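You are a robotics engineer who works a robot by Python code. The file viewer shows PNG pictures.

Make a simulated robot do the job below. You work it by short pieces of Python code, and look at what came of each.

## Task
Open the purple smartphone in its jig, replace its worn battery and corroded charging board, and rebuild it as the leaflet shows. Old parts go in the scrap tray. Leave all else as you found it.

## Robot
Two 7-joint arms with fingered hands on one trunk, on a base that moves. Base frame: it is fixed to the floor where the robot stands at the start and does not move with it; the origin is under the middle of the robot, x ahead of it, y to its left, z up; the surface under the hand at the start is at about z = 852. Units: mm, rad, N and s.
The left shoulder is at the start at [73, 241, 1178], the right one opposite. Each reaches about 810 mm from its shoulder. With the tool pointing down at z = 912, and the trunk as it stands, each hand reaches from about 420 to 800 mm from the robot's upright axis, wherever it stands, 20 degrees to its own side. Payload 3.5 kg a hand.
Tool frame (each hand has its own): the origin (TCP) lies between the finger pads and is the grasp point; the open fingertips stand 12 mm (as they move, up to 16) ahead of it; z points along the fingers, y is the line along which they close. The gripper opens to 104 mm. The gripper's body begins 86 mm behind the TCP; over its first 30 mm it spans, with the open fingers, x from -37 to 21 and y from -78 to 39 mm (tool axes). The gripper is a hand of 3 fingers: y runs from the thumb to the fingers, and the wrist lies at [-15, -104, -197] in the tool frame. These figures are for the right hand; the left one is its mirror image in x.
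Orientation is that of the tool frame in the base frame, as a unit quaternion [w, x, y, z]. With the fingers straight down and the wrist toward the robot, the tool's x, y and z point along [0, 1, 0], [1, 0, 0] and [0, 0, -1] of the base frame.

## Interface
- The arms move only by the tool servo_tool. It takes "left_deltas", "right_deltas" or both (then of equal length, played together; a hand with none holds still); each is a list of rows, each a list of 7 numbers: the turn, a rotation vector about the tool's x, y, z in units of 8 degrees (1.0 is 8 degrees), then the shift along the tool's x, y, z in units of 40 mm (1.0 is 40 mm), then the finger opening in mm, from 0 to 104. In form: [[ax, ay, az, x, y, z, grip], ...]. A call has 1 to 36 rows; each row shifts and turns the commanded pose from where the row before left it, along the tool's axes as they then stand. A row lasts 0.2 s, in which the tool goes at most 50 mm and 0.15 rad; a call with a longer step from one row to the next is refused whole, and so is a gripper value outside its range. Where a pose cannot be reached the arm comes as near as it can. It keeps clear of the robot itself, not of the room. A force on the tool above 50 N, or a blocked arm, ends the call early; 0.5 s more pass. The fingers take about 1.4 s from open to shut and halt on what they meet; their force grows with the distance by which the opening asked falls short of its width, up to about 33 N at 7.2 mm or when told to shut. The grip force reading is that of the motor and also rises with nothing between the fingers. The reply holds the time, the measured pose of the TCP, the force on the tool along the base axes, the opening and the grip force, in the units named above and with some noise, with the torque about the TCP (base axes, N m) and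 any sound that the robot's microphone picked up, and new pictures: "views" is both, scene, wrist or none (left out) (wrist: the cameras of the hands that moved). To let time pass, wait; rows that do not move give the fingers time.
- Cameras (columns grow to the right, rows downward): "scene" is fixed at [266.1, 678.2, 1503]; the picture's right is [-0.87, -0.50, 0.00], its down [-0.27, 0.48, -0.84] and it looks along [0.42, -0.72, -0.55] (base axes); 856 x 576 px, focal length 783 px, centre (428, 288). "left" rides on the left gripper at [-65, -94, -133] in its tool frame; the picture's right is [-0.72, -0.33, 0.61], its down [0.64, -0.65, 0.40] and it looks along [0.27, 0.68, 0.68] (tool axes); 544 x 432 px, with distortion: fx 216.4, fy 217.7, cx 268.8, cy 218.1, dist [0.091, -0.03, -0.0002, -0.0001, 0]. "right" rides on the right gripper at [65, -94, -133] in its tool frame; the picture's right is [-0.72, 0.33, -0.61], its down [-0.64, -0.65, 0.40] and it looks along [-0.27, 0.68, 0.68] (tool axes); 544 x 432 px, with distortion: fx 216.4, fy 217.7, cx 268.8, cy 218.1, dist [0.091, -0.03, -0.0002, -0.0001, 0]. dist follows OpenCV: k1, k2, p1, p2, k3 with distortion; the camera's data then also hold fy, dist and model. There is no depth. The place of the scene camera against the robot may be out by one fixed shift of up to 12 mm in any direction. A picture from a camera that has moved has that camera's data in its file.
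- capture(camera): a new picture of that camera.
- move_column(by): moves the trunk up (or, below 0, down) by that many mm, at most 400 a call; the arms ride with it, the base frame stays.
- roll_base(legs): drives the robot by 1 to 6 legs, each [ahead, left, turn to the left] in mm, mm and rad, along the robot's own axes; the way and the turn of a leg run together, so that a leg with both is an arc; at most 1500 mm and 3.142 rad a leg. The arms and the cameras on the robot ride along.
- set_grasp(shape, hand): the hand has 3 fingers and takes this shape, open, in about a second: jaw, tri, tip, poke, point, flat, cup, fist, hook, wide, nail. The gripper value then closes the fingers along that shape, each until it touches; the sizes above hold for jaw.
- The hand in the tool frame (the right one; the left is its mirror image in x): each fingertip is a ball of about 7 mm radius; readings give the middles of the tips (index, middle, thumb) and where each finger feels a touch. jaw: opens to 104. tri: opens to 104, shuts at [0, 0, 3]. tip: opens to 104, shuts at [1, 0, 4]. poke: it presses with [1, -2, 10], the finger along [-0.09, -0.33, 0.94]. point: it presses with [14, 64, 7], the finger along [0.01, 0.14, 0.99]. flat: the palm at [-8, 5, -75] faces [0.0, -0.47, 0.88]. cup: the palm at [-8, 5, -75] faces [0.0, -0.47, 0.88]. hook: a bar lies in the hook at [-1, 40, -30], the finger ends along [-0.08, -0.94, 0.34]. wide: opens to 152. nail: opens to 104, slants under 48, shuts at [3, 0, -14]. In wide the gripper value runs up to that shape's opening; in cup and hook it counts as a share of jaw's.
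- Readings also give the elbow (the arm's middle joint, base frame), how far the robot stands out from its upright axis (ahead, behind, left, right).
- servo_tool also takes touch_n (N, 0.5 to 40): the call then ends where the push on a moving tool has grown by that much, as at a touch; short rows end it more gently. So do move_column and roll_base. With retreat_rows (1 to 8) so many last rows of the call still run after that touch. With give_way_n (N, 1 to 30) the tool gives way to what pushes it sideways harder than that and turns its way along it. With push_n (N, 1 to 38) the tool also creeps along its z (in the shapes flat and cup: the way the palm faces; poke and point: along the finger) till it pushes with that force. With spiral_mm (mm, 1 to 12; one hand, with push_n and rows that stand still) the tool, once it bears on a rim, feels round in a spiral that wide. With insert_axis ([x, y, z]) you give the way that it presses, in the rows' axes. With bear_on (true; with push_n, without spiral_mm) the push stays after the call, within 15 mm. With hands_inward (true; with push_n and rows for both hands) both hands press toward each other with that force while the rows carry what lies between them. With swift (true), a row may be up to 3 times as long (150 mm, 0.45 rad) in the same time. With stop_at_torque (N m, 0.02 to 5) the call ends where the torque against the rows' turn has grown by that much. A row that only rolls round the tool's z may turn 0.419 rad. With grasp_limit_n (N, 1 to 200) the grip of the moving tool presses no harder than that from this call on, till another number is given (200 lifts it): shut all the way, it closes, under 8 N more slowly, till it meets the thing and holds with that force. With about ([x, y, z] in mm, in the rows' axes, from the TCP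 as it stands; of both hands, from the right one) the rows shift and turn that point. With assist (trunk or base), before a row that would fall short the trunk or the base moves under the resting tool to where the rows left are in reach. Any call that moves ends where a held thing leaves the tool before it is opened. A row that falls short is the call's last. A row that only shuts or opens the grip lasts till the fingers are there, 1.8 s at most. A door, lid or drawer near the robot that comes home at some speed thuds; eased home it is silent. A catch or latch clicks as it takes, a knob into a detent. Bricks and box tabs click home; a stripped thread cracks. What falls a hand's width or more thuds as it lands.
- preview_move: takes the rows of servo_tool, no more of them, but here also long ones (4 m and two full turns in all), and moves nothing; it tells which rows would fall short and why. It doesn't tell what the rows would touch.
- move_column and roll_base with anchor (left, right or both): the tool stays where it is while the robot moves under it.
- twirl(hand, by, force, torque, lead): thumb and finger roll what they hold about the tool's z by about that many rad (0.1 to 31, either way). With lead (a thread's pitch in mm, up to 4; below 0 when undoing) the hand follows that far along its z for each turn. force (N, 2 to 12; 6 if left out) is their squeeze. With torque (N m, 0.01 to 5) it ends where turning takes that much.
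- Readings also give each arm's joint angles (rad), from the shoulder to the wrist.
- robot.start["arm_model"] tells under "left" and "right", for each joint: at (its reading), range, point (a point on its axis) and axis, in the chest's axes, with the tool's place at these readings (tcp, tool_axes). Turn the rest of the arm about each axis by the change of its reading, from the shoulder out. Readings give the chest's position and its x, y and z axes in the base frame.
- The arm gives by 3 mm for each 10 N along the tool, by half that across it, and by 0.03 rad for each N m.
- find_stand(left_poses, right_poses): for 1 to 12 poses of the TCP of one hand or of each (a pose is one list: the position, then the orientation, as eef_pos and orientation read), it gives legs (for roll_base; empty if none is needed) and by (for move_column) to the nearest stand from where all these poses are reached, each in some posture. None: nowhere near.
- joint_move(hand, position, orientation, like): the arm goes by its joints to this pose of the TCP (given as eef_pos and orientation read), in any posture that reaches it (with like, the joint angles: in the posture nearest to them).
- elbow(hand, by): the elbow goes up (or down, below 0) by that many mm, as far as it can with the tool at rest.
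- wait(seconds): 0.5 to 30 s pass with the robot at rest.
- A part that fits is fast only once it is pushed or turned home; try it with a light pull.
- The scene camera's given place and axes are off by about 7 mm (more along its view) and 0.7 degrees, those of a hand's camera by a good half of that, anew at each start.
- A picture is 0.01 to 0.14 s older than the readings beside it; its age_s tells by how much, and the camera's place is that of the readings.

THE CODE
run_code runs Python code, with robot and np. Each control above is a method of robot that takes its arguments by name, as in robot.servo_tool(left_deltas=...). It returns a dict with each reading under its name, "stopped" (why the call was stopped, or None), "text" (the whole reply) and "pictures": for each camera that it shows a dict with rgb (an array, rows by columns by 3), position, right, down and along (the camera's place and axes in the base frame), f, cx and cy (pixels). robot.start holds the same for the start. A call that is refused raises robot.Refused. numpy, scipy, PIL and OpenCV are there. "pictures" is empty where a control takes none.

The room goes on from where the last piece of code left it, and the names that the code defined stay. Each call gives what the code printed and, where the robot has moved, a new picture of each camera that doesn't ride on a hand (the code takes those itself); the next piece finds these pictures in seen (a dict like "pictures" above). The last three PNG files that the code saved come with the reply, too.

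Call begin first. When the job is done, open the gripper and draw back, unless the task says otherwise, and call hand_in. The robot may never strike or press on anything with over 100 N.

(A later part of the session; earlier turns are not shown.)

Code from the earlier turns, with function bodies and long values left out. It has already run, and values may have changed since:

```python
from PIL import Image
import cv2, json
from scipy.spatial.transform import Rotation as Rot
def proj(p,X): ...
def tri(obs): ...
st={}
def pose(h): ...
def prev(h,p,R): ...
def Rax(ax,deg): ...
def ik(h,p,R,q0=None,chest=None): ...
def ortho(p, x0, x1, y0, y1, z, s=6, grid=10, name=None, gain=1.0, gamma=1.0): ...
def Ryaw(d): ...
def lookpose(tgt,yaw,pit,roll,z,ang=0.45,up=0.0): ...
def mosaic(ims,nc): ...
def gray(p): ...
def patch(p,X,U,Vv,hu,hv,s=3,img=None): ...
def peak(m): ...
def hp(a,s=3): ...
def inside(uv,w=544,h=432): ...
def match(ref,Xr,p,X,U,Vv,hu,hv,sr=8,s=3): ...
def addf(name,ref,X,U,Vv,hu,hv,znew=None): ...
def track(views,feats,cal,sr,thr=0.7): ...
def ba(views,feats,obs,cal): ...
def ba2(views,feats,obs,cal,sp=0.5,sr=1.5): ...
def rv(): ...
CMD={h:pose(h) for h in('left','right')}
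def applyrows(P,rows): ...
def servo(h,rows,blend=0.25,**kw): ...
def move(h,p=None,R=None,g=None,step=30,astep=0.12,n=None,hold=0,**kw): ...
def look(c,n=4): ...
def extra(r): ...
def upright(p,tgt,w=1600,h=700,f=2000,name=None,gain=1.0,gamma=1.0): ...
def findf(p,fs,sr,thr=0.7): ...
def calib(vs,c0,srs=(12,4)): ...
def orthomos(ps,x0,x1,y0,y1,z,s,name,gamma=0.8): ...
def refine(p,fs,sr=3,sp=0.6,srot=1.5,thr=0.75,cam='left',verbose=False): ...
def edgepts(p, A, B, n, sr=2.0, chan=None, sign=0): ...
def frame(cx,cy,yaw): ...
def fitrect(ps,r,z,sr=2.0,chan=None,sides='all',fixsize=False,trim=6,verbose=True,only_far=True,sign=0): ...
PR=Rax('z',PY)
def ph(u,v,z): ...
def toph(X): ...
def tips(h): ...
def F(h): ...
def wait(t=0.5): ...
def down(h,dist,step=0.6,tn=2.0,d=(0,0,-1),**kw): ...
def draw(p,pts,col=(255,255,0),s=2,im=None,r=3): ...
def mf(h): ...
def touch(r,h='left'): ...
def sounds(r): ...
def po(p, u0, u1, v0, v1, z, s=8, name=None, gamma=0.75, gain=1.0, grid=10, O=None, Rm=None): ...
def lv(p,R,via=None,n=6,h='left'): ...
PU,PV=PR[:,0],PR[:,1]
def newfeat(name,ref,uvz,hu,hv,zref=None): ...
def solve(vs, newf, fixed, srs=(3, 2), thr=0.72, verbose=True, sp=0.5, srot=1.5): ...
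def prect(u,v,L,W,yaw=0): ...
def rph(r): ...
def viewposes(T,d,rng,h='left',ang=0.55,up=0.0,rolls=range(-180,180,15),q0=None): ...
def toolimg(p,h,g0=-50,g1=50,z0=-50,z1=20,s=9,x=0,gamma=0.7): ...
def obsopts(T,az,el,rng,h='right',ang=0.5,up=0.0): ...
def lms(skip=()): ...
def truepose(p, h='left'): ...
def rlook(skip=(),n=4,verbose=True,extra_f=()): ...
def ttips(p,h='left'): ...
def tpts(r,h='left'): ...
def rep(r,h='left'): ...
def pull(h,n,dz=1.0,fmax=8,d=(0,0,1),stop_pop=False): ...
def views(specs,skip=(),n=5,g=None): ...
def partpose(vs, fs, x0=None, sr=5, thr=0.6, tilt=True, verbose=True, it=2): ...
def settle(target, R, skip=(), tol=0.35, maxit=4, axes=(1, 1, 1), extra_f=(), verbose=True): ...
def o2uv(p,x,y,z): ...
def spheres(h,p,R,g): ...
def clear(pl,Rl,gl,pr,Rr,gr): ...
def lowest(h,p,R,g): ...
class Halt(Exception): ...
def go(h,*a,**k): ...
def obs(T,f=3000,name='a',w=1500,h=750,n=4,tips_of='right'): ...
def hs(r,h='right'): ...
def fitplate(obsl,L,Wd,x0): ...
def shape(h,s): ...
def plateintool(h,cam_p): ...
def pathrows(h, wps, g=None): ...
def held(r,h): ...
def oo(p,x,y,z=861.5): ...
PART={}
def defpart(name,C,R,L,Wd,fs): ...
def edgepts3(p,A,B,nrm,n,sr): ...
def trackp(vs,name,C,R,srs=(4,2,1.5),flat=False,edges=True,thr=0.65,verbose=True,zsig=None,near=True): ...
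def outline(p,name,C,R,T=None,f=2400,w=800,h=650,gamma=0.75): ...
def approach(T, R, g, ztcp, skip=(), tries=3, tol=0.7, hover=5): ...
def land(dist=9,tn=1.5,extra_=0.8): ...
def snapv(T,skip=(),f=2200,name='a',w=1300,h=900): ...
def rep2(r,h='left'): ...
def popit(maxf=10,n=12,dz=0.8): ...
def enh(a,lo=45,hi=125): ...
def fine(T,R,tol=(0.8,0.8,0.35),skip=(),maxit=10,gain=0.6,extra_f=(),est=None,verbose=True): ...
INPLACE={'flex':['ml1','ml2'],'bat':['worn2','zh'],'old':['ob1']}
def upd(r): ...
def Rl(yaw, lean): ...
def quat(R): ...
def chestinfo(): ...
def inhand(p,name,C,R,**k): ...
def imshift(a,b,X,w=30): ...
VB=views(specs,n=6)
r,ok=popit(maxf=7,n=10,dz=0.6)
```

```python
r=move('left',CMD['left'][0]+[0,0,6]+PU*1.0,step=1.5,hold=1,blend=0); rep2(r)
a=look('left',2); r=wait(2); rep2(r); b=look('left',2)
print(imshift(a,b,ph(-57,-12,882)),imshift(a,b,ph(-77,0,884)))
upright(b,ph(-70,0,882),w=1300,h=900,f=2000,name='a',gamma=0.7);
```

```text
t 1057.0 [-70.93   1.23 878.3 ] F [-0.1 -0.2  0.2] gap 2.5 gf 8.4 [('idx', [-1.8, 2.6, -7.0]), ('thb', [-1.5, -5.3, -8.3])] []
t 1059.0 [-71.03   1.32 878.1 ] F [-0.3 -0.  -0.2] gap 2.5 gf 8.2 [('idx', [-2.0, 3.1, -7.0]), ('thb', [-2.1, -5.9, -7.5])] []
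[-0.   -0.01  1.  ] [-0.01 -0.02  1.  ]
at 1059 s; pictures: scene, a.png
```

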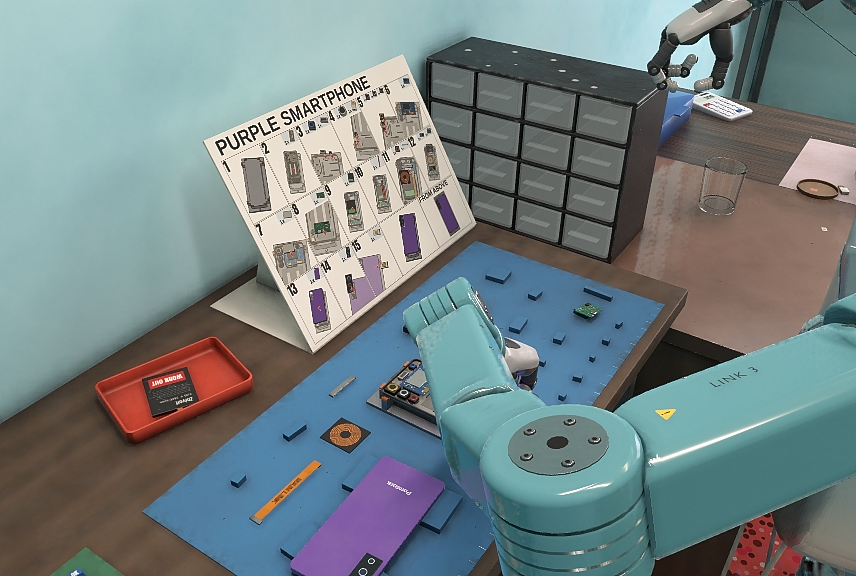

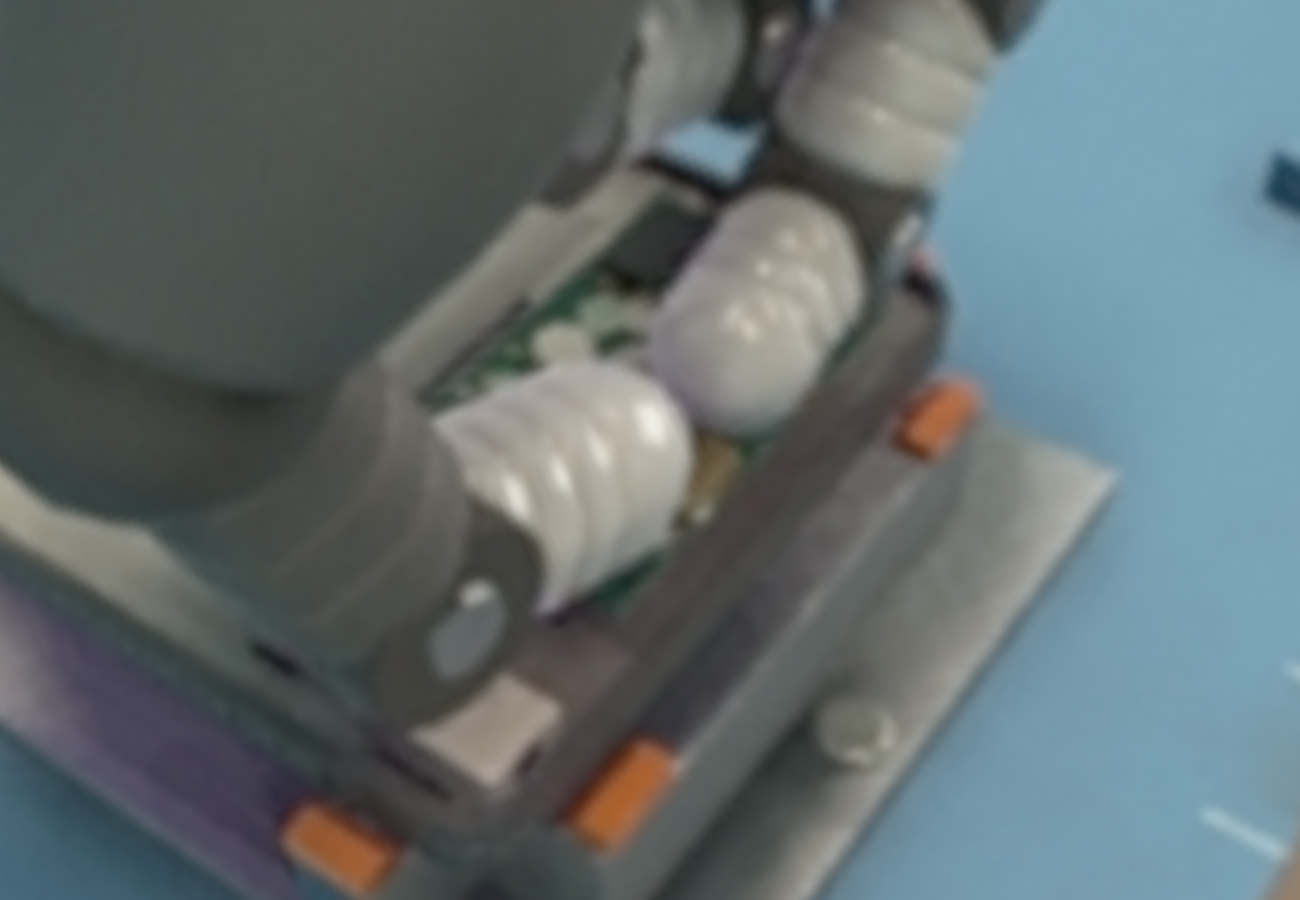

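```python
p0=CMD['left'][0]
rows=pathrows('left',[(p0+[0,0,18],None,4),([690,130,897],Ryaw(-40),20),([780,160,897],Ryaw(-25),10)])
pv=robot.preview_move(left_deltas=rows); print(pv['text'][:200])
r=servo('left',rows,blend=0); rep2(r); print(st['left_elbow'])
if held(r,'left'):
    r=upd(robot.move_column(by=-150,anchor='both')); print(r['stopped']); CMD['left']=pose('left');CMD['right']=pose('right'); rep2(r); print(pose('left')[0],st['left_elbow'])
    print([round(ik('left',np.array([868,158,847.]),Rl(-25,lean))[1],1) for lean in(0,3,6)])
    rows=pathrows('left',[([868,158,885],Ryaw(-25),10)])
    r=servo('left',rows,blend=0,touch_n=5); rep2(r); print(pose('left')[0],st['left_elbow'])
p=look('left',2); upright(p,[872,160,870],w=1300,h=900,f=1000,name='a',gamma=0.7);
pt,Rt=pose('left')
a=ortho(p,800,990,90,320,865,s=4,grid=20)
for dx,dy in[(18,30),(18,-14),(-9,30),(-9,-14),(0,-40),(0,38)]:
    X=pt+Rt@[dx,dy,0]; cv2.circle(a,(int((320-X[1])*4),int((990-X[0])*4)),5,(0,255,0),-1)
Image.fromarray(a).save('b.png')
```

```text
every row is in reach
left fingertips at the last pose, as now bent (base frame): [[786.0, 153.0, 909.0], [782.0, 169.0, 955.0], [769.0, 162.0, 911.0]]
t 1066.1 [192.52 108.15 894.8 ] F [ 0.3 -0.3  0. ] gap 2.5 gf 8.0 [('idx', [-1.5, 3.2, -7.4]), ('thb', [-1.6, -6.1, -8.3])] []
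[426.4, 279.6, 1141.7]
None
t 1069.0 [193.95 107.84 895.3 ] F [-0.   0.7  1. ] gap 2.7 gf 8.0 [('idx', [-3.2, 3.8, -7.1]), ('thb', [-1.7, -6.3, -6.5])] []
[780.6 159.3 895.3] [439.1, 337.0, 1069.1]
[0.0, 0.0, 0.0]
t 1073.3 [280.81 111.15 884.5 ] F [ 0.  -0.1  0.2] gap 3.1 gf 6.3 [('idx', [-2.8, 3.5, -7.1]), ('thb', [-1.5, -5.9, -8.7])] []
[867.5 157.  884.5] [500.0, 239.2, 1052.1]
at 1073 s; pictures: scene, a.png, b.png
```

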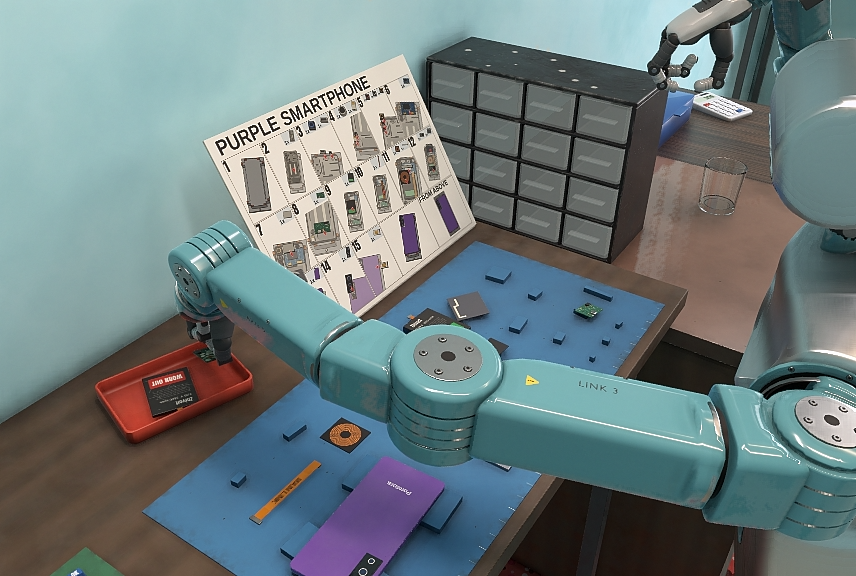

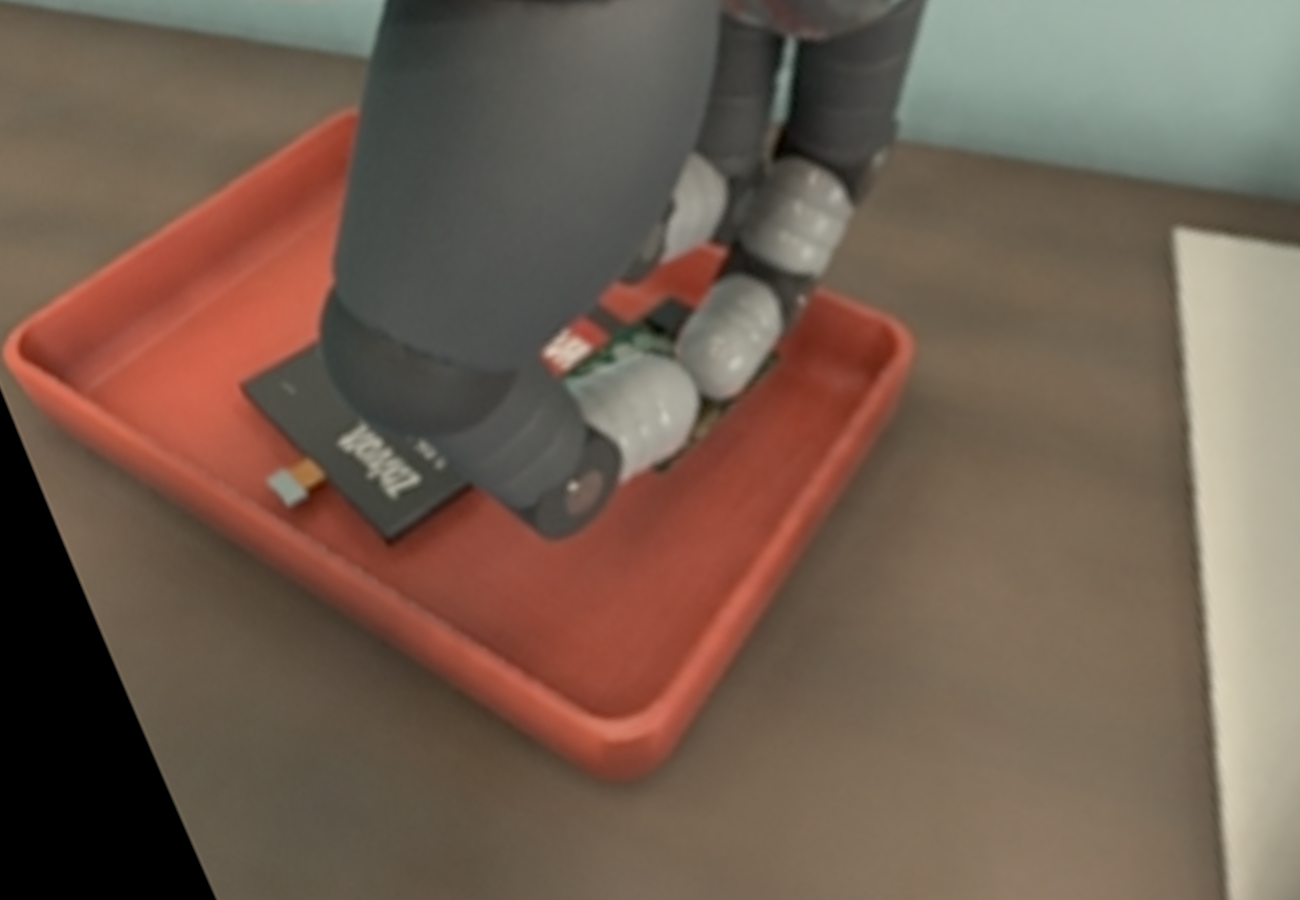

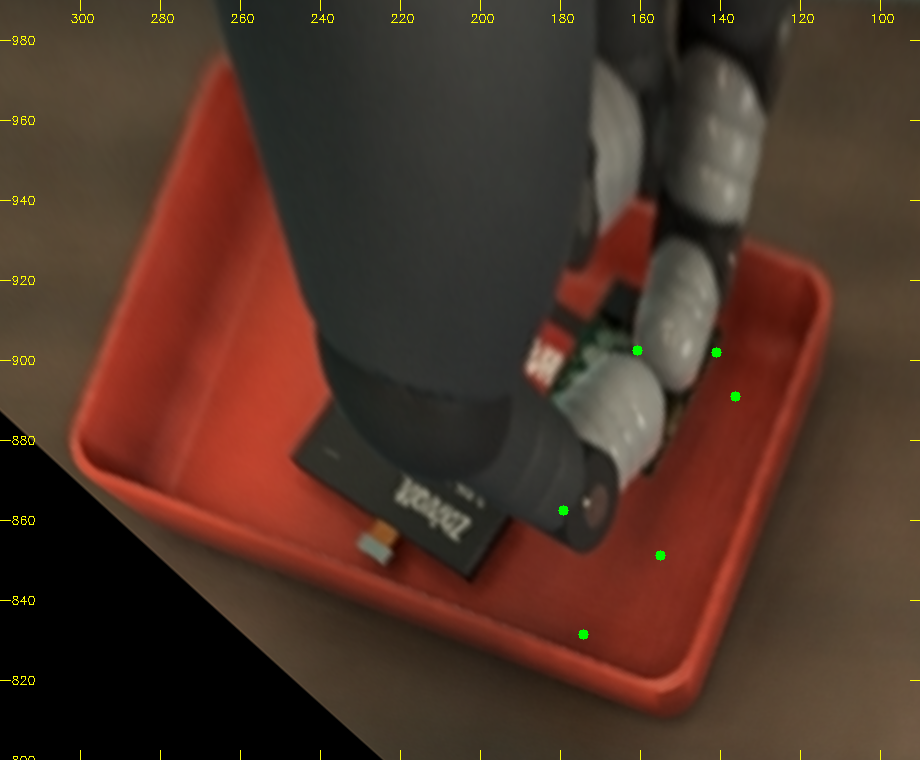

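```python
r=go('left',CMD['left'][0]+[6,-2,-14],step=4,touch_n=3)
r=down('left',28,step=1.0,tn=1.5,blend=0); rep2(r); print(pose('left')[0])
if pose('left')[0][2]<851:
    r=move('left',g=9,hold=3,blend=0); rep2(r)
    r=go('left',CMD['left'][0]+[0,0,8],step=4); rep2(r); r=go('left',CMD['left'][0]+[0,0,45],step=15)
    r=go('left',[800,200,930],Rl(10,10),step=20,hold=1)
    p=look('left',3); Image.fromarray(ortho(p,800,990,90,320,856,s=4,grid=20)).save('a.png'); pTray=p
    r=go('left',[740,170,950],Ryaw(0),step=20)
    r=upd(robot.move_column(by=150,anchor='both')); print(r['stopped']); CMD['left']=pose('left');CMD['right']=pose('right'); chestinfo(); print(st['left_elbow'])
```

```text
STOPPED: stopped in row 23 (left hand): the force on the tool changed by as much as was asked; the commanded pose now lies on the row's line, as far along as the tool got
t 1079.7 [286.65 112.23 849.3 ] F [-0.1 -0.2  0.7] gap 3.6 gf 6.2 [('idx', [-2.7, 2.9, -6.9]), ('thb', [-1.8, -5.3, -7.7])] []
[873.4 157.7 849.3]
t 1081.4 [286.75 112.24 849.2 ] F [-0.1 -0.1  0.2] gap 10.4 gf 0.1 [] []
t 1082.2 [287.52 111.19 857.6 ] F [-0.   0.2 -0.7] gap 10.4 gf 0.0 [] []
None
[143.7, -105.7, 1185.5] [[0.989, 0.002, -0.145], [-0.002, 1.0, 0.0], [0.145, 0.0, 0.989]] [-278.0, 476.0]
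[398.3, 325.1, 1200.2]
at 1089 s; pictures: scene, a.png
```

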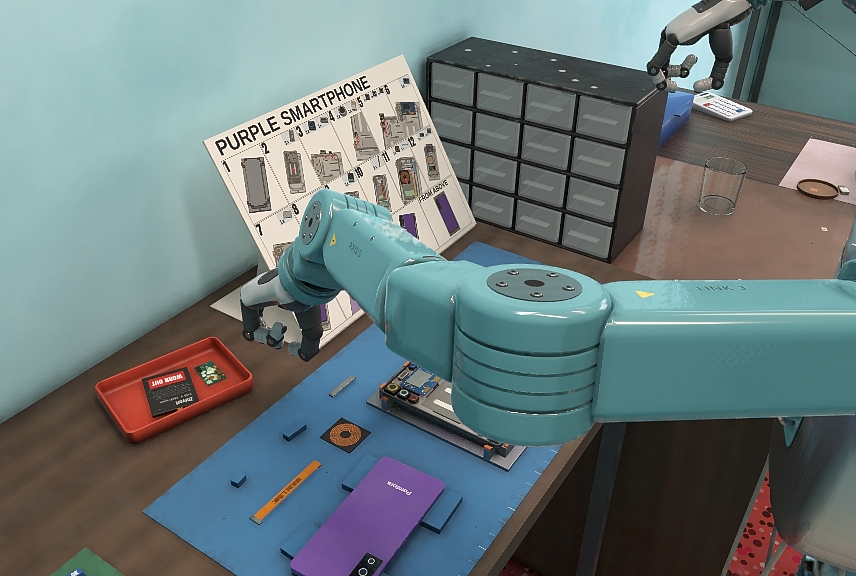

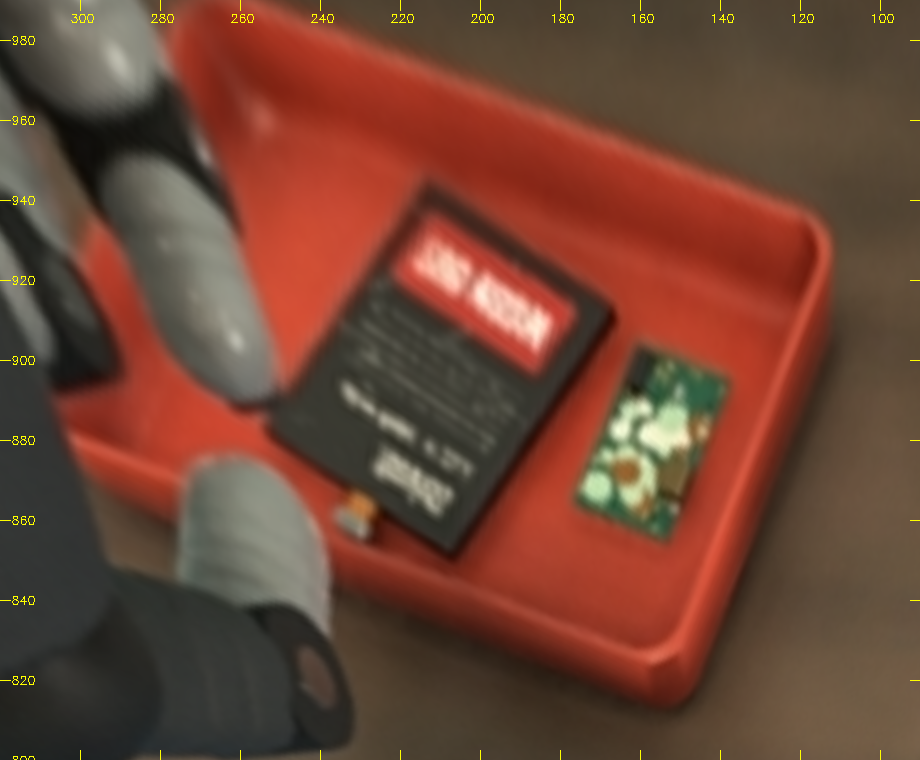

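```python
Tg=ph(-55,-5,877)
go('left',ph(-20,40,935),Ryaw(-20),g=20,step=25)
VE=views([(Tg,-45,0,0,895,0.45,0),(Tg,-90,0,0,895,0.45,0)],n=5)
Image.fromarray(mosaic([po(v,-88,-38,-42,42,875.3,s=10) for v in VE],2)).save('a.png')
Tn=np.array([518,-217,862.])
for yaw in (-95,-70,-45,-5): 
    q,e=ik('left',np.array([513,-209,855.]),Ryaw(yaw)); print(yaw,q,round(e,1), prev('left',np.array([513,-209,900.]),Ryaw(yaw)))
for yaw in (-30,-60,-90,-120):
    p_,R_=lookpose(Tn,yaw,0,0,890,0.45); print(yaw,p_,ik('left',p_,R_)[1])
```

```text
-95 [ 1.63  0.13 -1.89  1.5   1.77 -0.62 -0.44] 0.0 every row is in reach
left fingertips at the last pose, as now bent (base frame): [[509.0, -227.0, 913.0], [523.0, -207.0, 947.0], [512.0, -192.0, 915.0]]
-70 [ 1.33  0.2  -1.56  1.69  0.99 -0.93  0.33] 0.0 every row is in reach
left fingertips at the last pose, as now bent (base frame): [[517.0, -227.0, 912.0], [521.0, -203.0, 946.0], [505.0, -194.0, 914.0]]
-45 [ 1.18  0.15 -1.45  1.79  0.59 -1.25  0.83] 0.0 every row is in reach
left fingertips at the last pose, as now bent (base frame): [[524.0, -224.0, 912.0], [517.0, -201.0, 946.0], [499.0, -200.0, 914.0]]
-5 [ 1.22 -0.04 -1.56  1.7   0.44 -1.68  1.57] 0.0 every row is in reach
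left fingertips at the last pose, as now bent (base frame): [[531.0, -214.0, 913.0], [511.0, -200.0, 946.0], [496.0, -211.0, 914.0]]
-30 [ 563.78 -153.61  890.  ] 0.018038682096510585
-60 [ 589.34 -184.99  890.  ] 0.018373921423864455
-90 [ 595.79 -224.95  890.  ] 0.005334882827938806
-120 [ 581.39 -262.78  890.  ] 3.686206798399564
at 1096 s; pictures: scene, a.png
```

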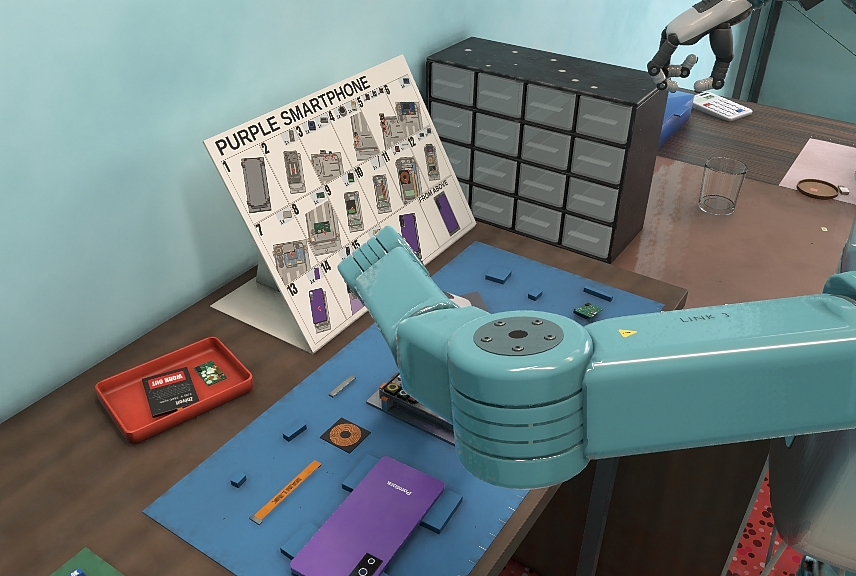

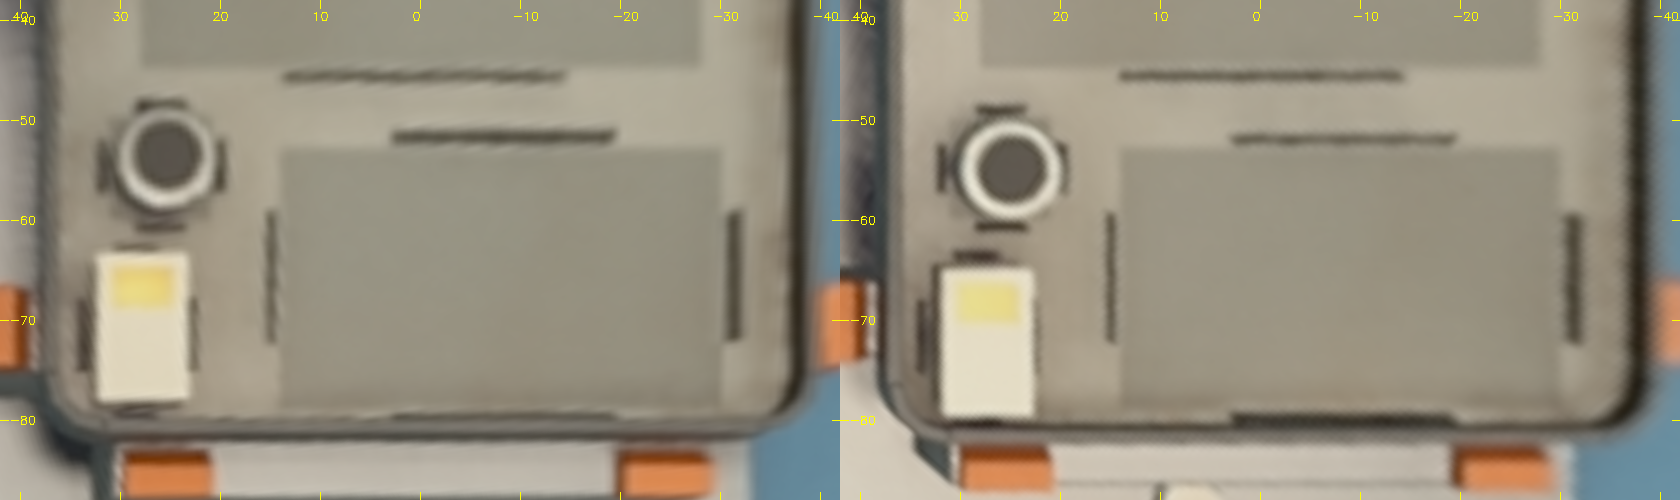

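```python
r_=fitrect(VE,prect(-65.75,-8,26,44),875.22,only_far=False,trim=0.5,sr=0.6); print(rph(r_))
go('left',CMD['left'][0]+[0,0,25],step=15)
VN=[]
for yaw in (-90,-55,-15):
    p_,R_=lookpose(Tn,yaw,0,0,888,0.45)
    if yaw==-90: go('left',p_+[0,0,30],R_,step=25)
    VN.append(lv(p_,R_,n=6))
Image.fromarray(mosaic([ortho(v,490,550,-255,-180,861.8,s=8,gamma=0.75) for v in VN],3)).save('a.png')
Image.fromarray(mosaic([upright(v,Tn,w=900,h=650,f=2000,gamma=0.7)['rgb'] for v in VN[::2]],2)).save('b.png')
```

```text
rect [513.71  60.41  -3.57  26.71  44.36] n [18, 12, 11, 11] med 0.19
[-66.    -8.07   0.13  26.71  44.36]
at 1104 s; pictures: scene, a.png, b.png
```

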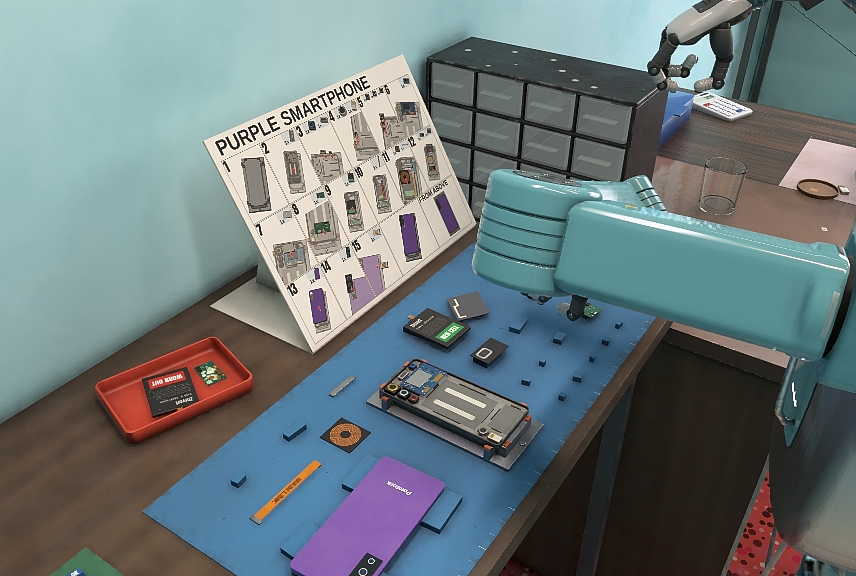

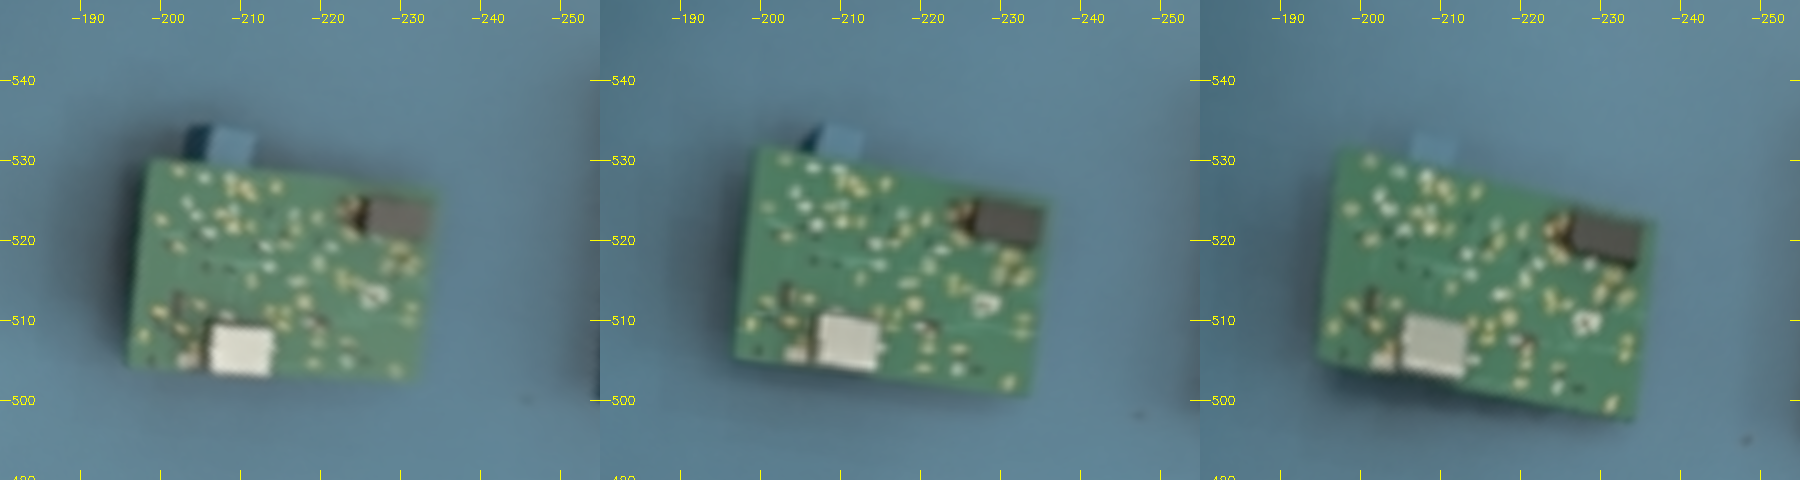

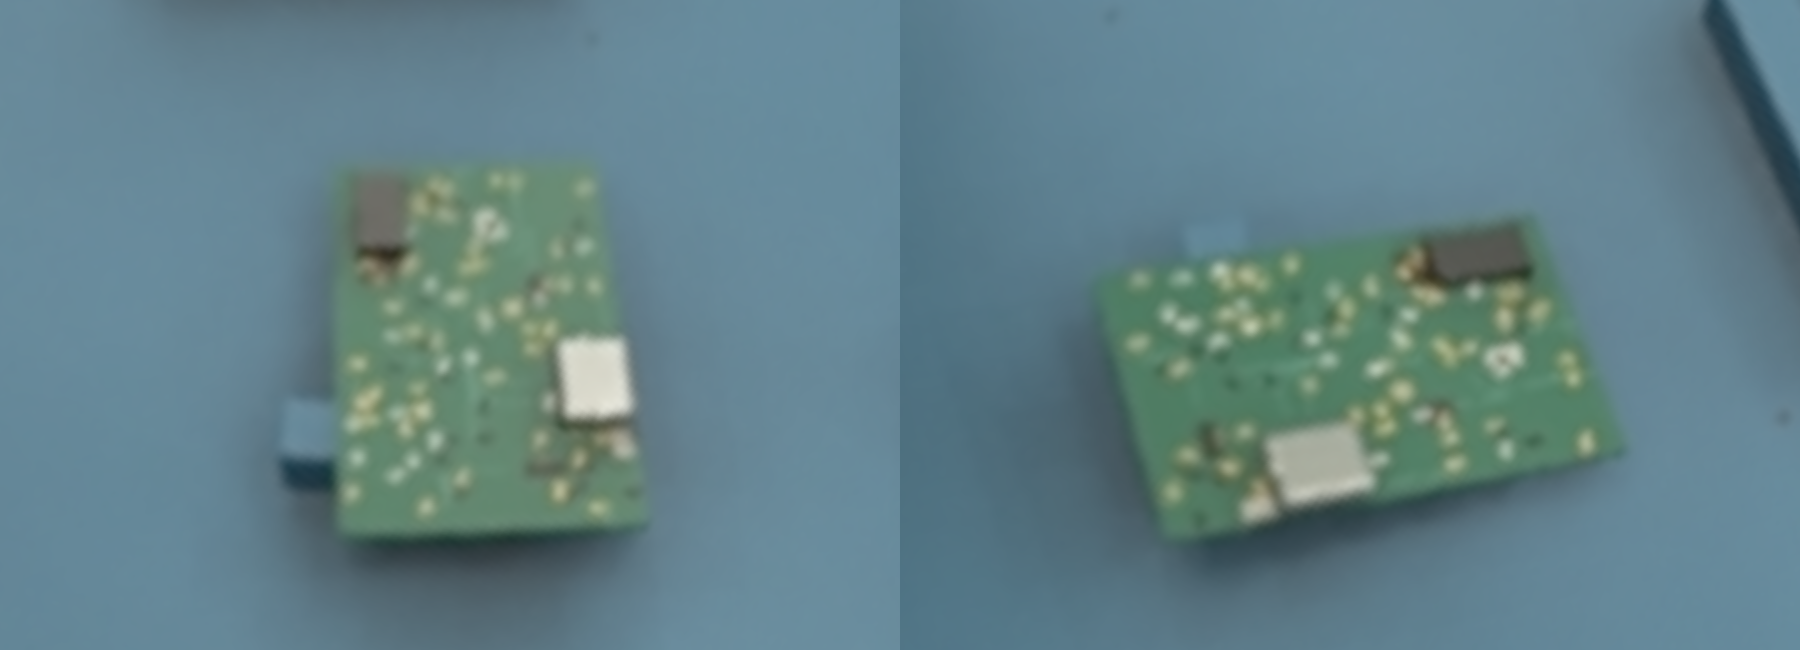

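```python
s0=robot.start['pictures']['scene']['rgb']; s1=seen['scene']['rgb']
def o2(v,px,py,x0=490,x1=550,y1=-180,s=8,z=861.8): return proj(v,np.array([x1-py/s,y1-px/s,z]))
cs=[[(149,159),(439,188),(418,382),(127,368)],[(158,147),(454,198),(428,398),(133,358)],[(139,147),(457,221),(433,422),(117,357)]]
for k in range(4):
    print(tri([(v,*o2(v,*c[k])) for v,c in zip(VN,cs)]))
Image.fromarray(np.hstack([cv2.resize(np.asarray(s[280:340,550:630],np.uint8),None,fx=8,fy=8,interpolation=cv2.INTER_CUBIC) for s in (s0,s1)])).save('a.png')
```

```text
(array([ 530.06, -197.58,  865.37]), [0.36, 0.94, 0.65])
(array([ 526.51, -239.79,  854.87]), [0.51, 1.01, 0.54])
(array([ 500.79, -237.31,  853.63]), [0.06, 0.8, 0.77])
(array([ 504.44, -194.87,  865.02]), [0.22, 0.72, 0.57])
at 1104 s; pictures: a.png
```

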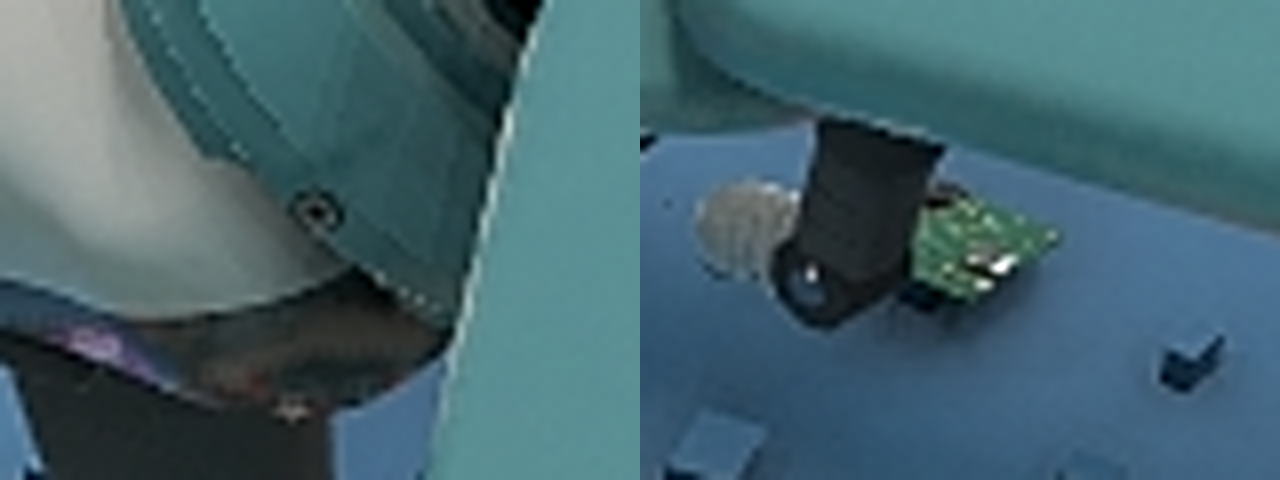

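```python
obsl=[(v,n,o2(v,*c[k])) for v,c in zip(VN,cs) for k,n in enumerate(('FL','FR','NR','NL'))]
Cn,Rn=fitplate(obsl,26,44,np.array([515.5,-217.4,859.7,0.25,0,-0.08]))
def pfeat(name,ref,C,R,l,hu,hv):
    X=C+R@np.array(l,float); return dict(name=name,refp=ref,X=X,uv=proj(ref,X),U=R[:,0].copy(),V=R[:,1].copy(),hu=hu,hv=hv)
nf=[pfeat('n1',VN[1],Cn,Rn,(8,14,0),4.5,5.5),pfeat('n2',VN[1],Cn,Rn,(7,3,0),5,5),pfeat('n3',VN[1],Cn,Rn,(-1,-14,0),4.5,5),pfeat('n4',VN[1],Cn,Rn,(-6,-4,0),5,4.5),pfeat('n5',VN[1],Cn,Rn,(-7,17,0),4.5,4),pfeat('n6',VN[1],Cn,Rn,(3,-4,0),4,4)]
VN2=solve(VN,nf,[])
Xs=np.array([f['X'] for f in nf]); print((Xs-Cn)@Rn)
defpart('new',Cn,Rn,26,44,[])
Cn2,Rn2=trackp(VN2,'new',Cn,Rn,srs=(1.5,1,1))
print((Xs-Cn2)@Rn2)
def pview(v,C,R,L,Wd,s=14,z=0):
    I,_=patch(v,C+R[:,2]*z,R[:,0],R[:,1],L/2+4,Wd/2+4,s); return I
Image.fromarray(mosaic([outline(v,'new',Cn2,Rn2,f=2400,w=620,h=600) for v in VN2],3)).save('a.png')
```

```text
plate [ 515.47 -217.45  859.57] [14.42 -3.   -5.15] res 0.8515769514112748
n1 [ -38.79 -270.92  863.99] 3 0.04
n2 [ -39.99 -281.55  861.17] 3 0.02
n3 [ -48.32 -297.69  856.56] 3 0.05
n4 [ -53.14 -287.89  859.04] 3 0.06
n5 [ -53.62 -267.59  864.17] 3 0.07
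n6 [ -44.16 -288.15  859.28] 3 0.03
fixed obs 0 max d [0.29 0.53 0.32 0.53 0.78 0.36]
[[  7.26  15.11   0.35]
 [  6.27   4.09   0.33]
 [ -1.74 -12.85   0.29]
 [ -6.75  -2.84   0.48]
 [ -7.65  18.09   0.39]
 [  2.24  -2.85   0.35]]
new C [ 515.52 -217.69  858.95] rel seat [ 0.06 -0.24 -0.62] rot [14.37 -0.47 -1.64] nf 0 [] ne 78 med 0.37
[[  7.09  15.54   1.16]
 [  6.16   4.51   1.08]
 [ -1.74 -12.48   0.74]
 [ -6.81  -2.49   0.79]
 [ -7.83  18.42   0.73]
 [  2.18  -2.46   0.95]]
at 1104 s; pictures: a.png
```

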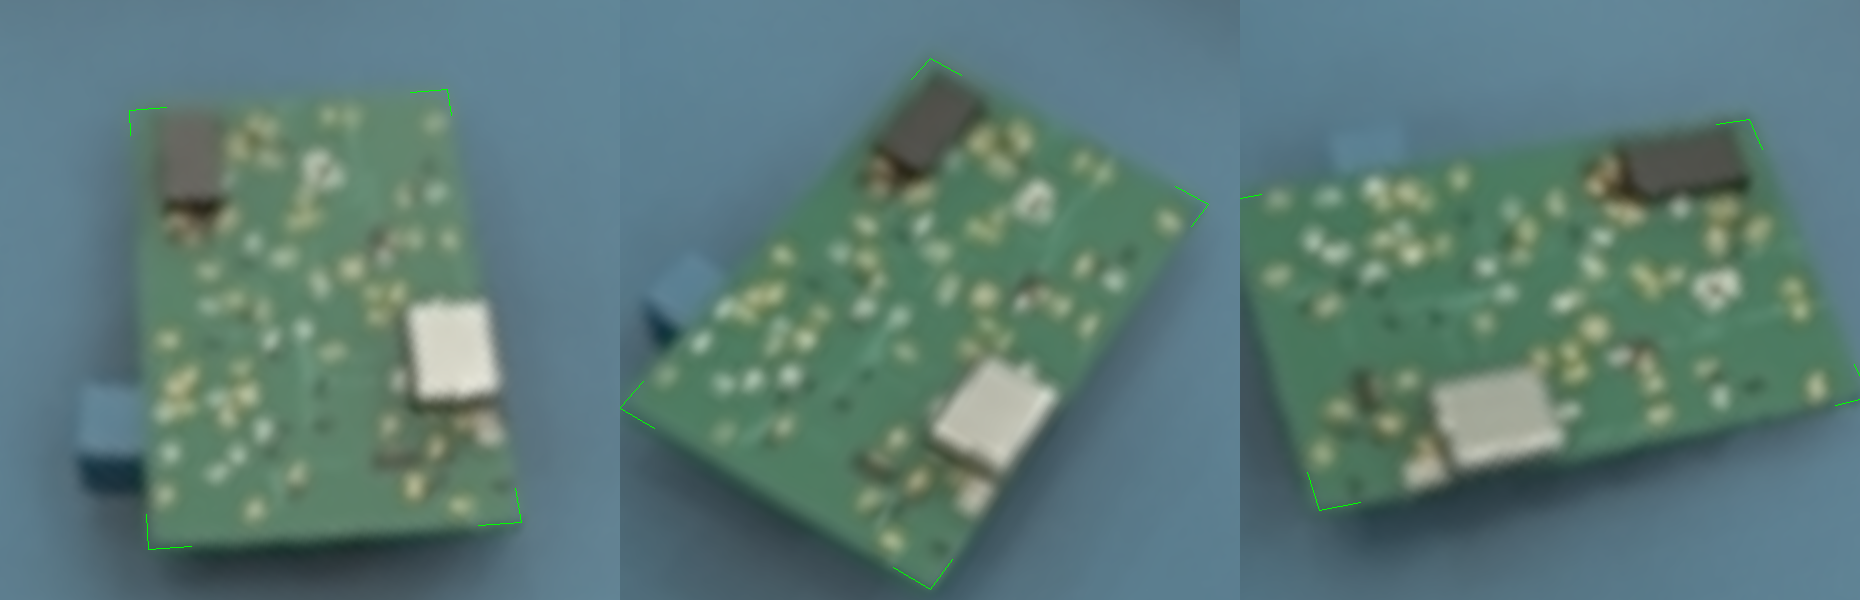

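```python
def rect_rgb(v,C,R,hu,hv,s=14,z=0):
    a=(hu-np.arange(int(2*hu*s))/s);b=(hv-np.arange(int(2*hv*s))/s)
    B,A=np.meshgrid(b,a); uv=proj(v,C+R[:,2]*z+A[...,None]*R[:,0]+B[...,None]*R[:,1]).astype(np.float32)
    im=cv2.remap(np.asarray(v['rgb'],np.float32),uv[...,0],uv[...,1],cv2.INTER_CUBIC)
    return np.clip(255*np.clip(im/255,0,1)**0.8,0,255).astype(np.uint8)
# plane through features
c0=Xs.mean(0); n=np.linalg.svd(Xs-c0)[2][2]; n*=np.sign(n[2]); 
xa=Rn2[:,0]-n*(Rn2[:,0]@n); xa/=np.linalg.norm(xa); Rn3=np.c_[xa,np.cross(n,xa),n]; Cn3=Cn2+n*((c0-Cn2)@n)
print(np.degrees(Rot.from_matrix(Rn3).as_euler('xyz')),Cn3)
SB=ph(-65.9,-8.0,876.26)
imN=np.mean([rect_rgb(v,Cn3,Rn3,16,25).astype(float) for v in VN2],0).astype(np.uint8)
imO=np.mean([rect_rgb(v,SB,PR,16,25).astype(float) for v in VB[:4]],0).astype(np.uint8)
gN=hp(cv2.cvtColor(imN,cv2.COLOR_RGB2GRAY).astype(np.float32));gO=hp(cv2.cvtColor(imO,cv2.COLOR_RGB2GRAY).astype(np.float32))
gN=cv2.cvtColor(imN,cv2.COLOR_RGB2GRAY).astype(np.float32);gO=cv2.cvtColor(imO,cv2.COLOR_RGB2GRAY).astype(np.float32)
prs=[]
for (a,b,ha,hb) in[(-2,-14,2.2,2.2),(3.5,-17,2.2,3),(-3.5,-19.5,2.5,1.6),(-11,-18.3,1.4,1.6),(-9,20.2,1.5,1.4),(10.5,17.5,1.5,1.5),(-11.5,13.5,1.2,1.6),(11.3,10.5,1.2,1.6)]:
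    y,x=int((16-a)*14),int((25-b)*14);hy,hx=int(ha*14),int(hb*14);S=28
    Tm=gO[y-hy:y+hy,x-hx:x+hx];I=gN[max(0,y-hy-S):y+hy+S,max(0,x-hx-S):x+hx+S]
    pk=peak(cv2.matchTemplate(I,Tm,cv2.TM_CCOEFF_NORMED))
    if pk: print((a,b),'new-old',-(pk[1]-min(S,y-hy))/14,-(pk[0]-min(S,x-hx))/14,pk[2]); prs.append((a,b,-(pk[1]-min(S,y-hy))/14,-(pk[0]-min(S,x-hx))/14,pk[2]))
for im in(imN,imO): cv2.rectangle(im,(42,42),(47*14,29*14),(255,0,0),1)
Image.fromarray(np.hstack([imN,imO])).save('a.png')
```

```text
[14.62 -1.92 -5.72] [ 515.47 -217.92  859.82]
(-2, -14) new-old -0.051637281264577596 0.4501386604138783 0.98553437
(3.5, -17) new-old -0.07427749250616346 0.5180448889732361 0.978975
(-3.5, -19.5) new-old -0.07686056941747665 0.5646941906639508 0.97669375
(-11, -18.3) new-old -0.06192540270941598 0.4512092279536383 0.96742105
(-9, 20.2) new-old -0.1759498885699681 0.5800860774304185 0.97973
(10.5, 17.5) new-old 1.4788896526609148 1.3536699757512127 0.70165855
(-11.5, 13.5) new-old -0.12572541726487024 0.17359399369784764 0.90004694
(11.3, 10.5) new-old -0.1943001960005079 0.5527432348046984 0.98391813
at 1104 s; pictures: a.png
```

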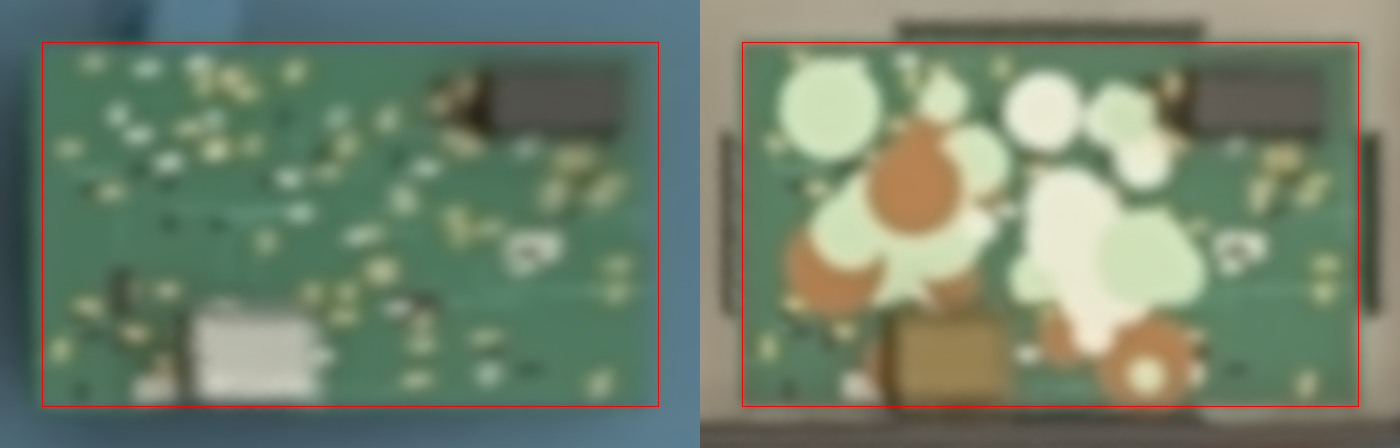

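```python
RnT=Rn3@Rax('z',0.2); CnT=Cn3+Rn3@[-0.12,0.52,0]
nfs=[pfeat('n%d'%i,VN2[1],CnT,RnT,(a,b,0),hu,hv) for i,(a,b,hu,hv) in enumerate([(8.5,14,3.5,5),(8,2,3.5,4.5),(6,-5,4,3.5),(-1,-15,4,5),(-6,-4,4.5,4),(-7,17.5,4,3.5),(2,8,4,5)])]
defpart('new',CnT,RnT,26,44,nfs); PART['new']['C']=SB; PART['new']['R']=PR
NW=trackp(VN2,'new',CnT,RnT,edges=False)
yawN=np.degrees(np.arctan2(RnT[1,0],RnT[0,0])); RL=Rax('z',yawN)
piv=CnT+RnT@[-9.3,7.06,-1.0]; U_=piv+RL@[0,1.14,1.0]; print(piv,U_,yawN)
TN=U_+RL@[3.8,0,0]; TN[2]=861.7-7.7
RN=Ryaw(yawN-90)
go('left',CMD['left'][0]+[0,0,10],g=13,step=15)
go('left',TN+[0,0,35],RN,step=20,hold=2)
def relpose(p,name,C,R,**k):
    # true tool position if the part is where (C,R) says
    C2,R2=trackp([p],name,C,R,edges=False,flat=True,verbose=False,**k); return pose('left')[0]-(C2-C)
go('left',TN+[0,0,10],step=8,hold=2)
p=look('left',3); print(pose('left')[0]-TN, relpose(p,'new',CnT,RnT)-TN)
upright(p,U_,w=1300,h=900,f=2200,name='a',gamma=0.7);
```

```text
new C [ 515.38 -217.4   859.96] rel seat [  19.49 -277.19  -16.3 ] rot [14.39 -1.88 -1.87] nf 21 [0.94 0.97 0.96 0.97 0.95 0.97 0.95 0.99 1.   0.99 0.99 0.97 0.98 0.98 0.94 0.97 0.93 0.98 0.91 0.94 0.96] ne 0 med 0.19
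[ 506.8  -209.45  860.44] [ 506.91 -208.32  861.44] -5.527589932313761
[-1.49 -0.91 10.  ] [-1.69 -1.86 10.  ]
at 1109 s; pictures: scene, a.png
```

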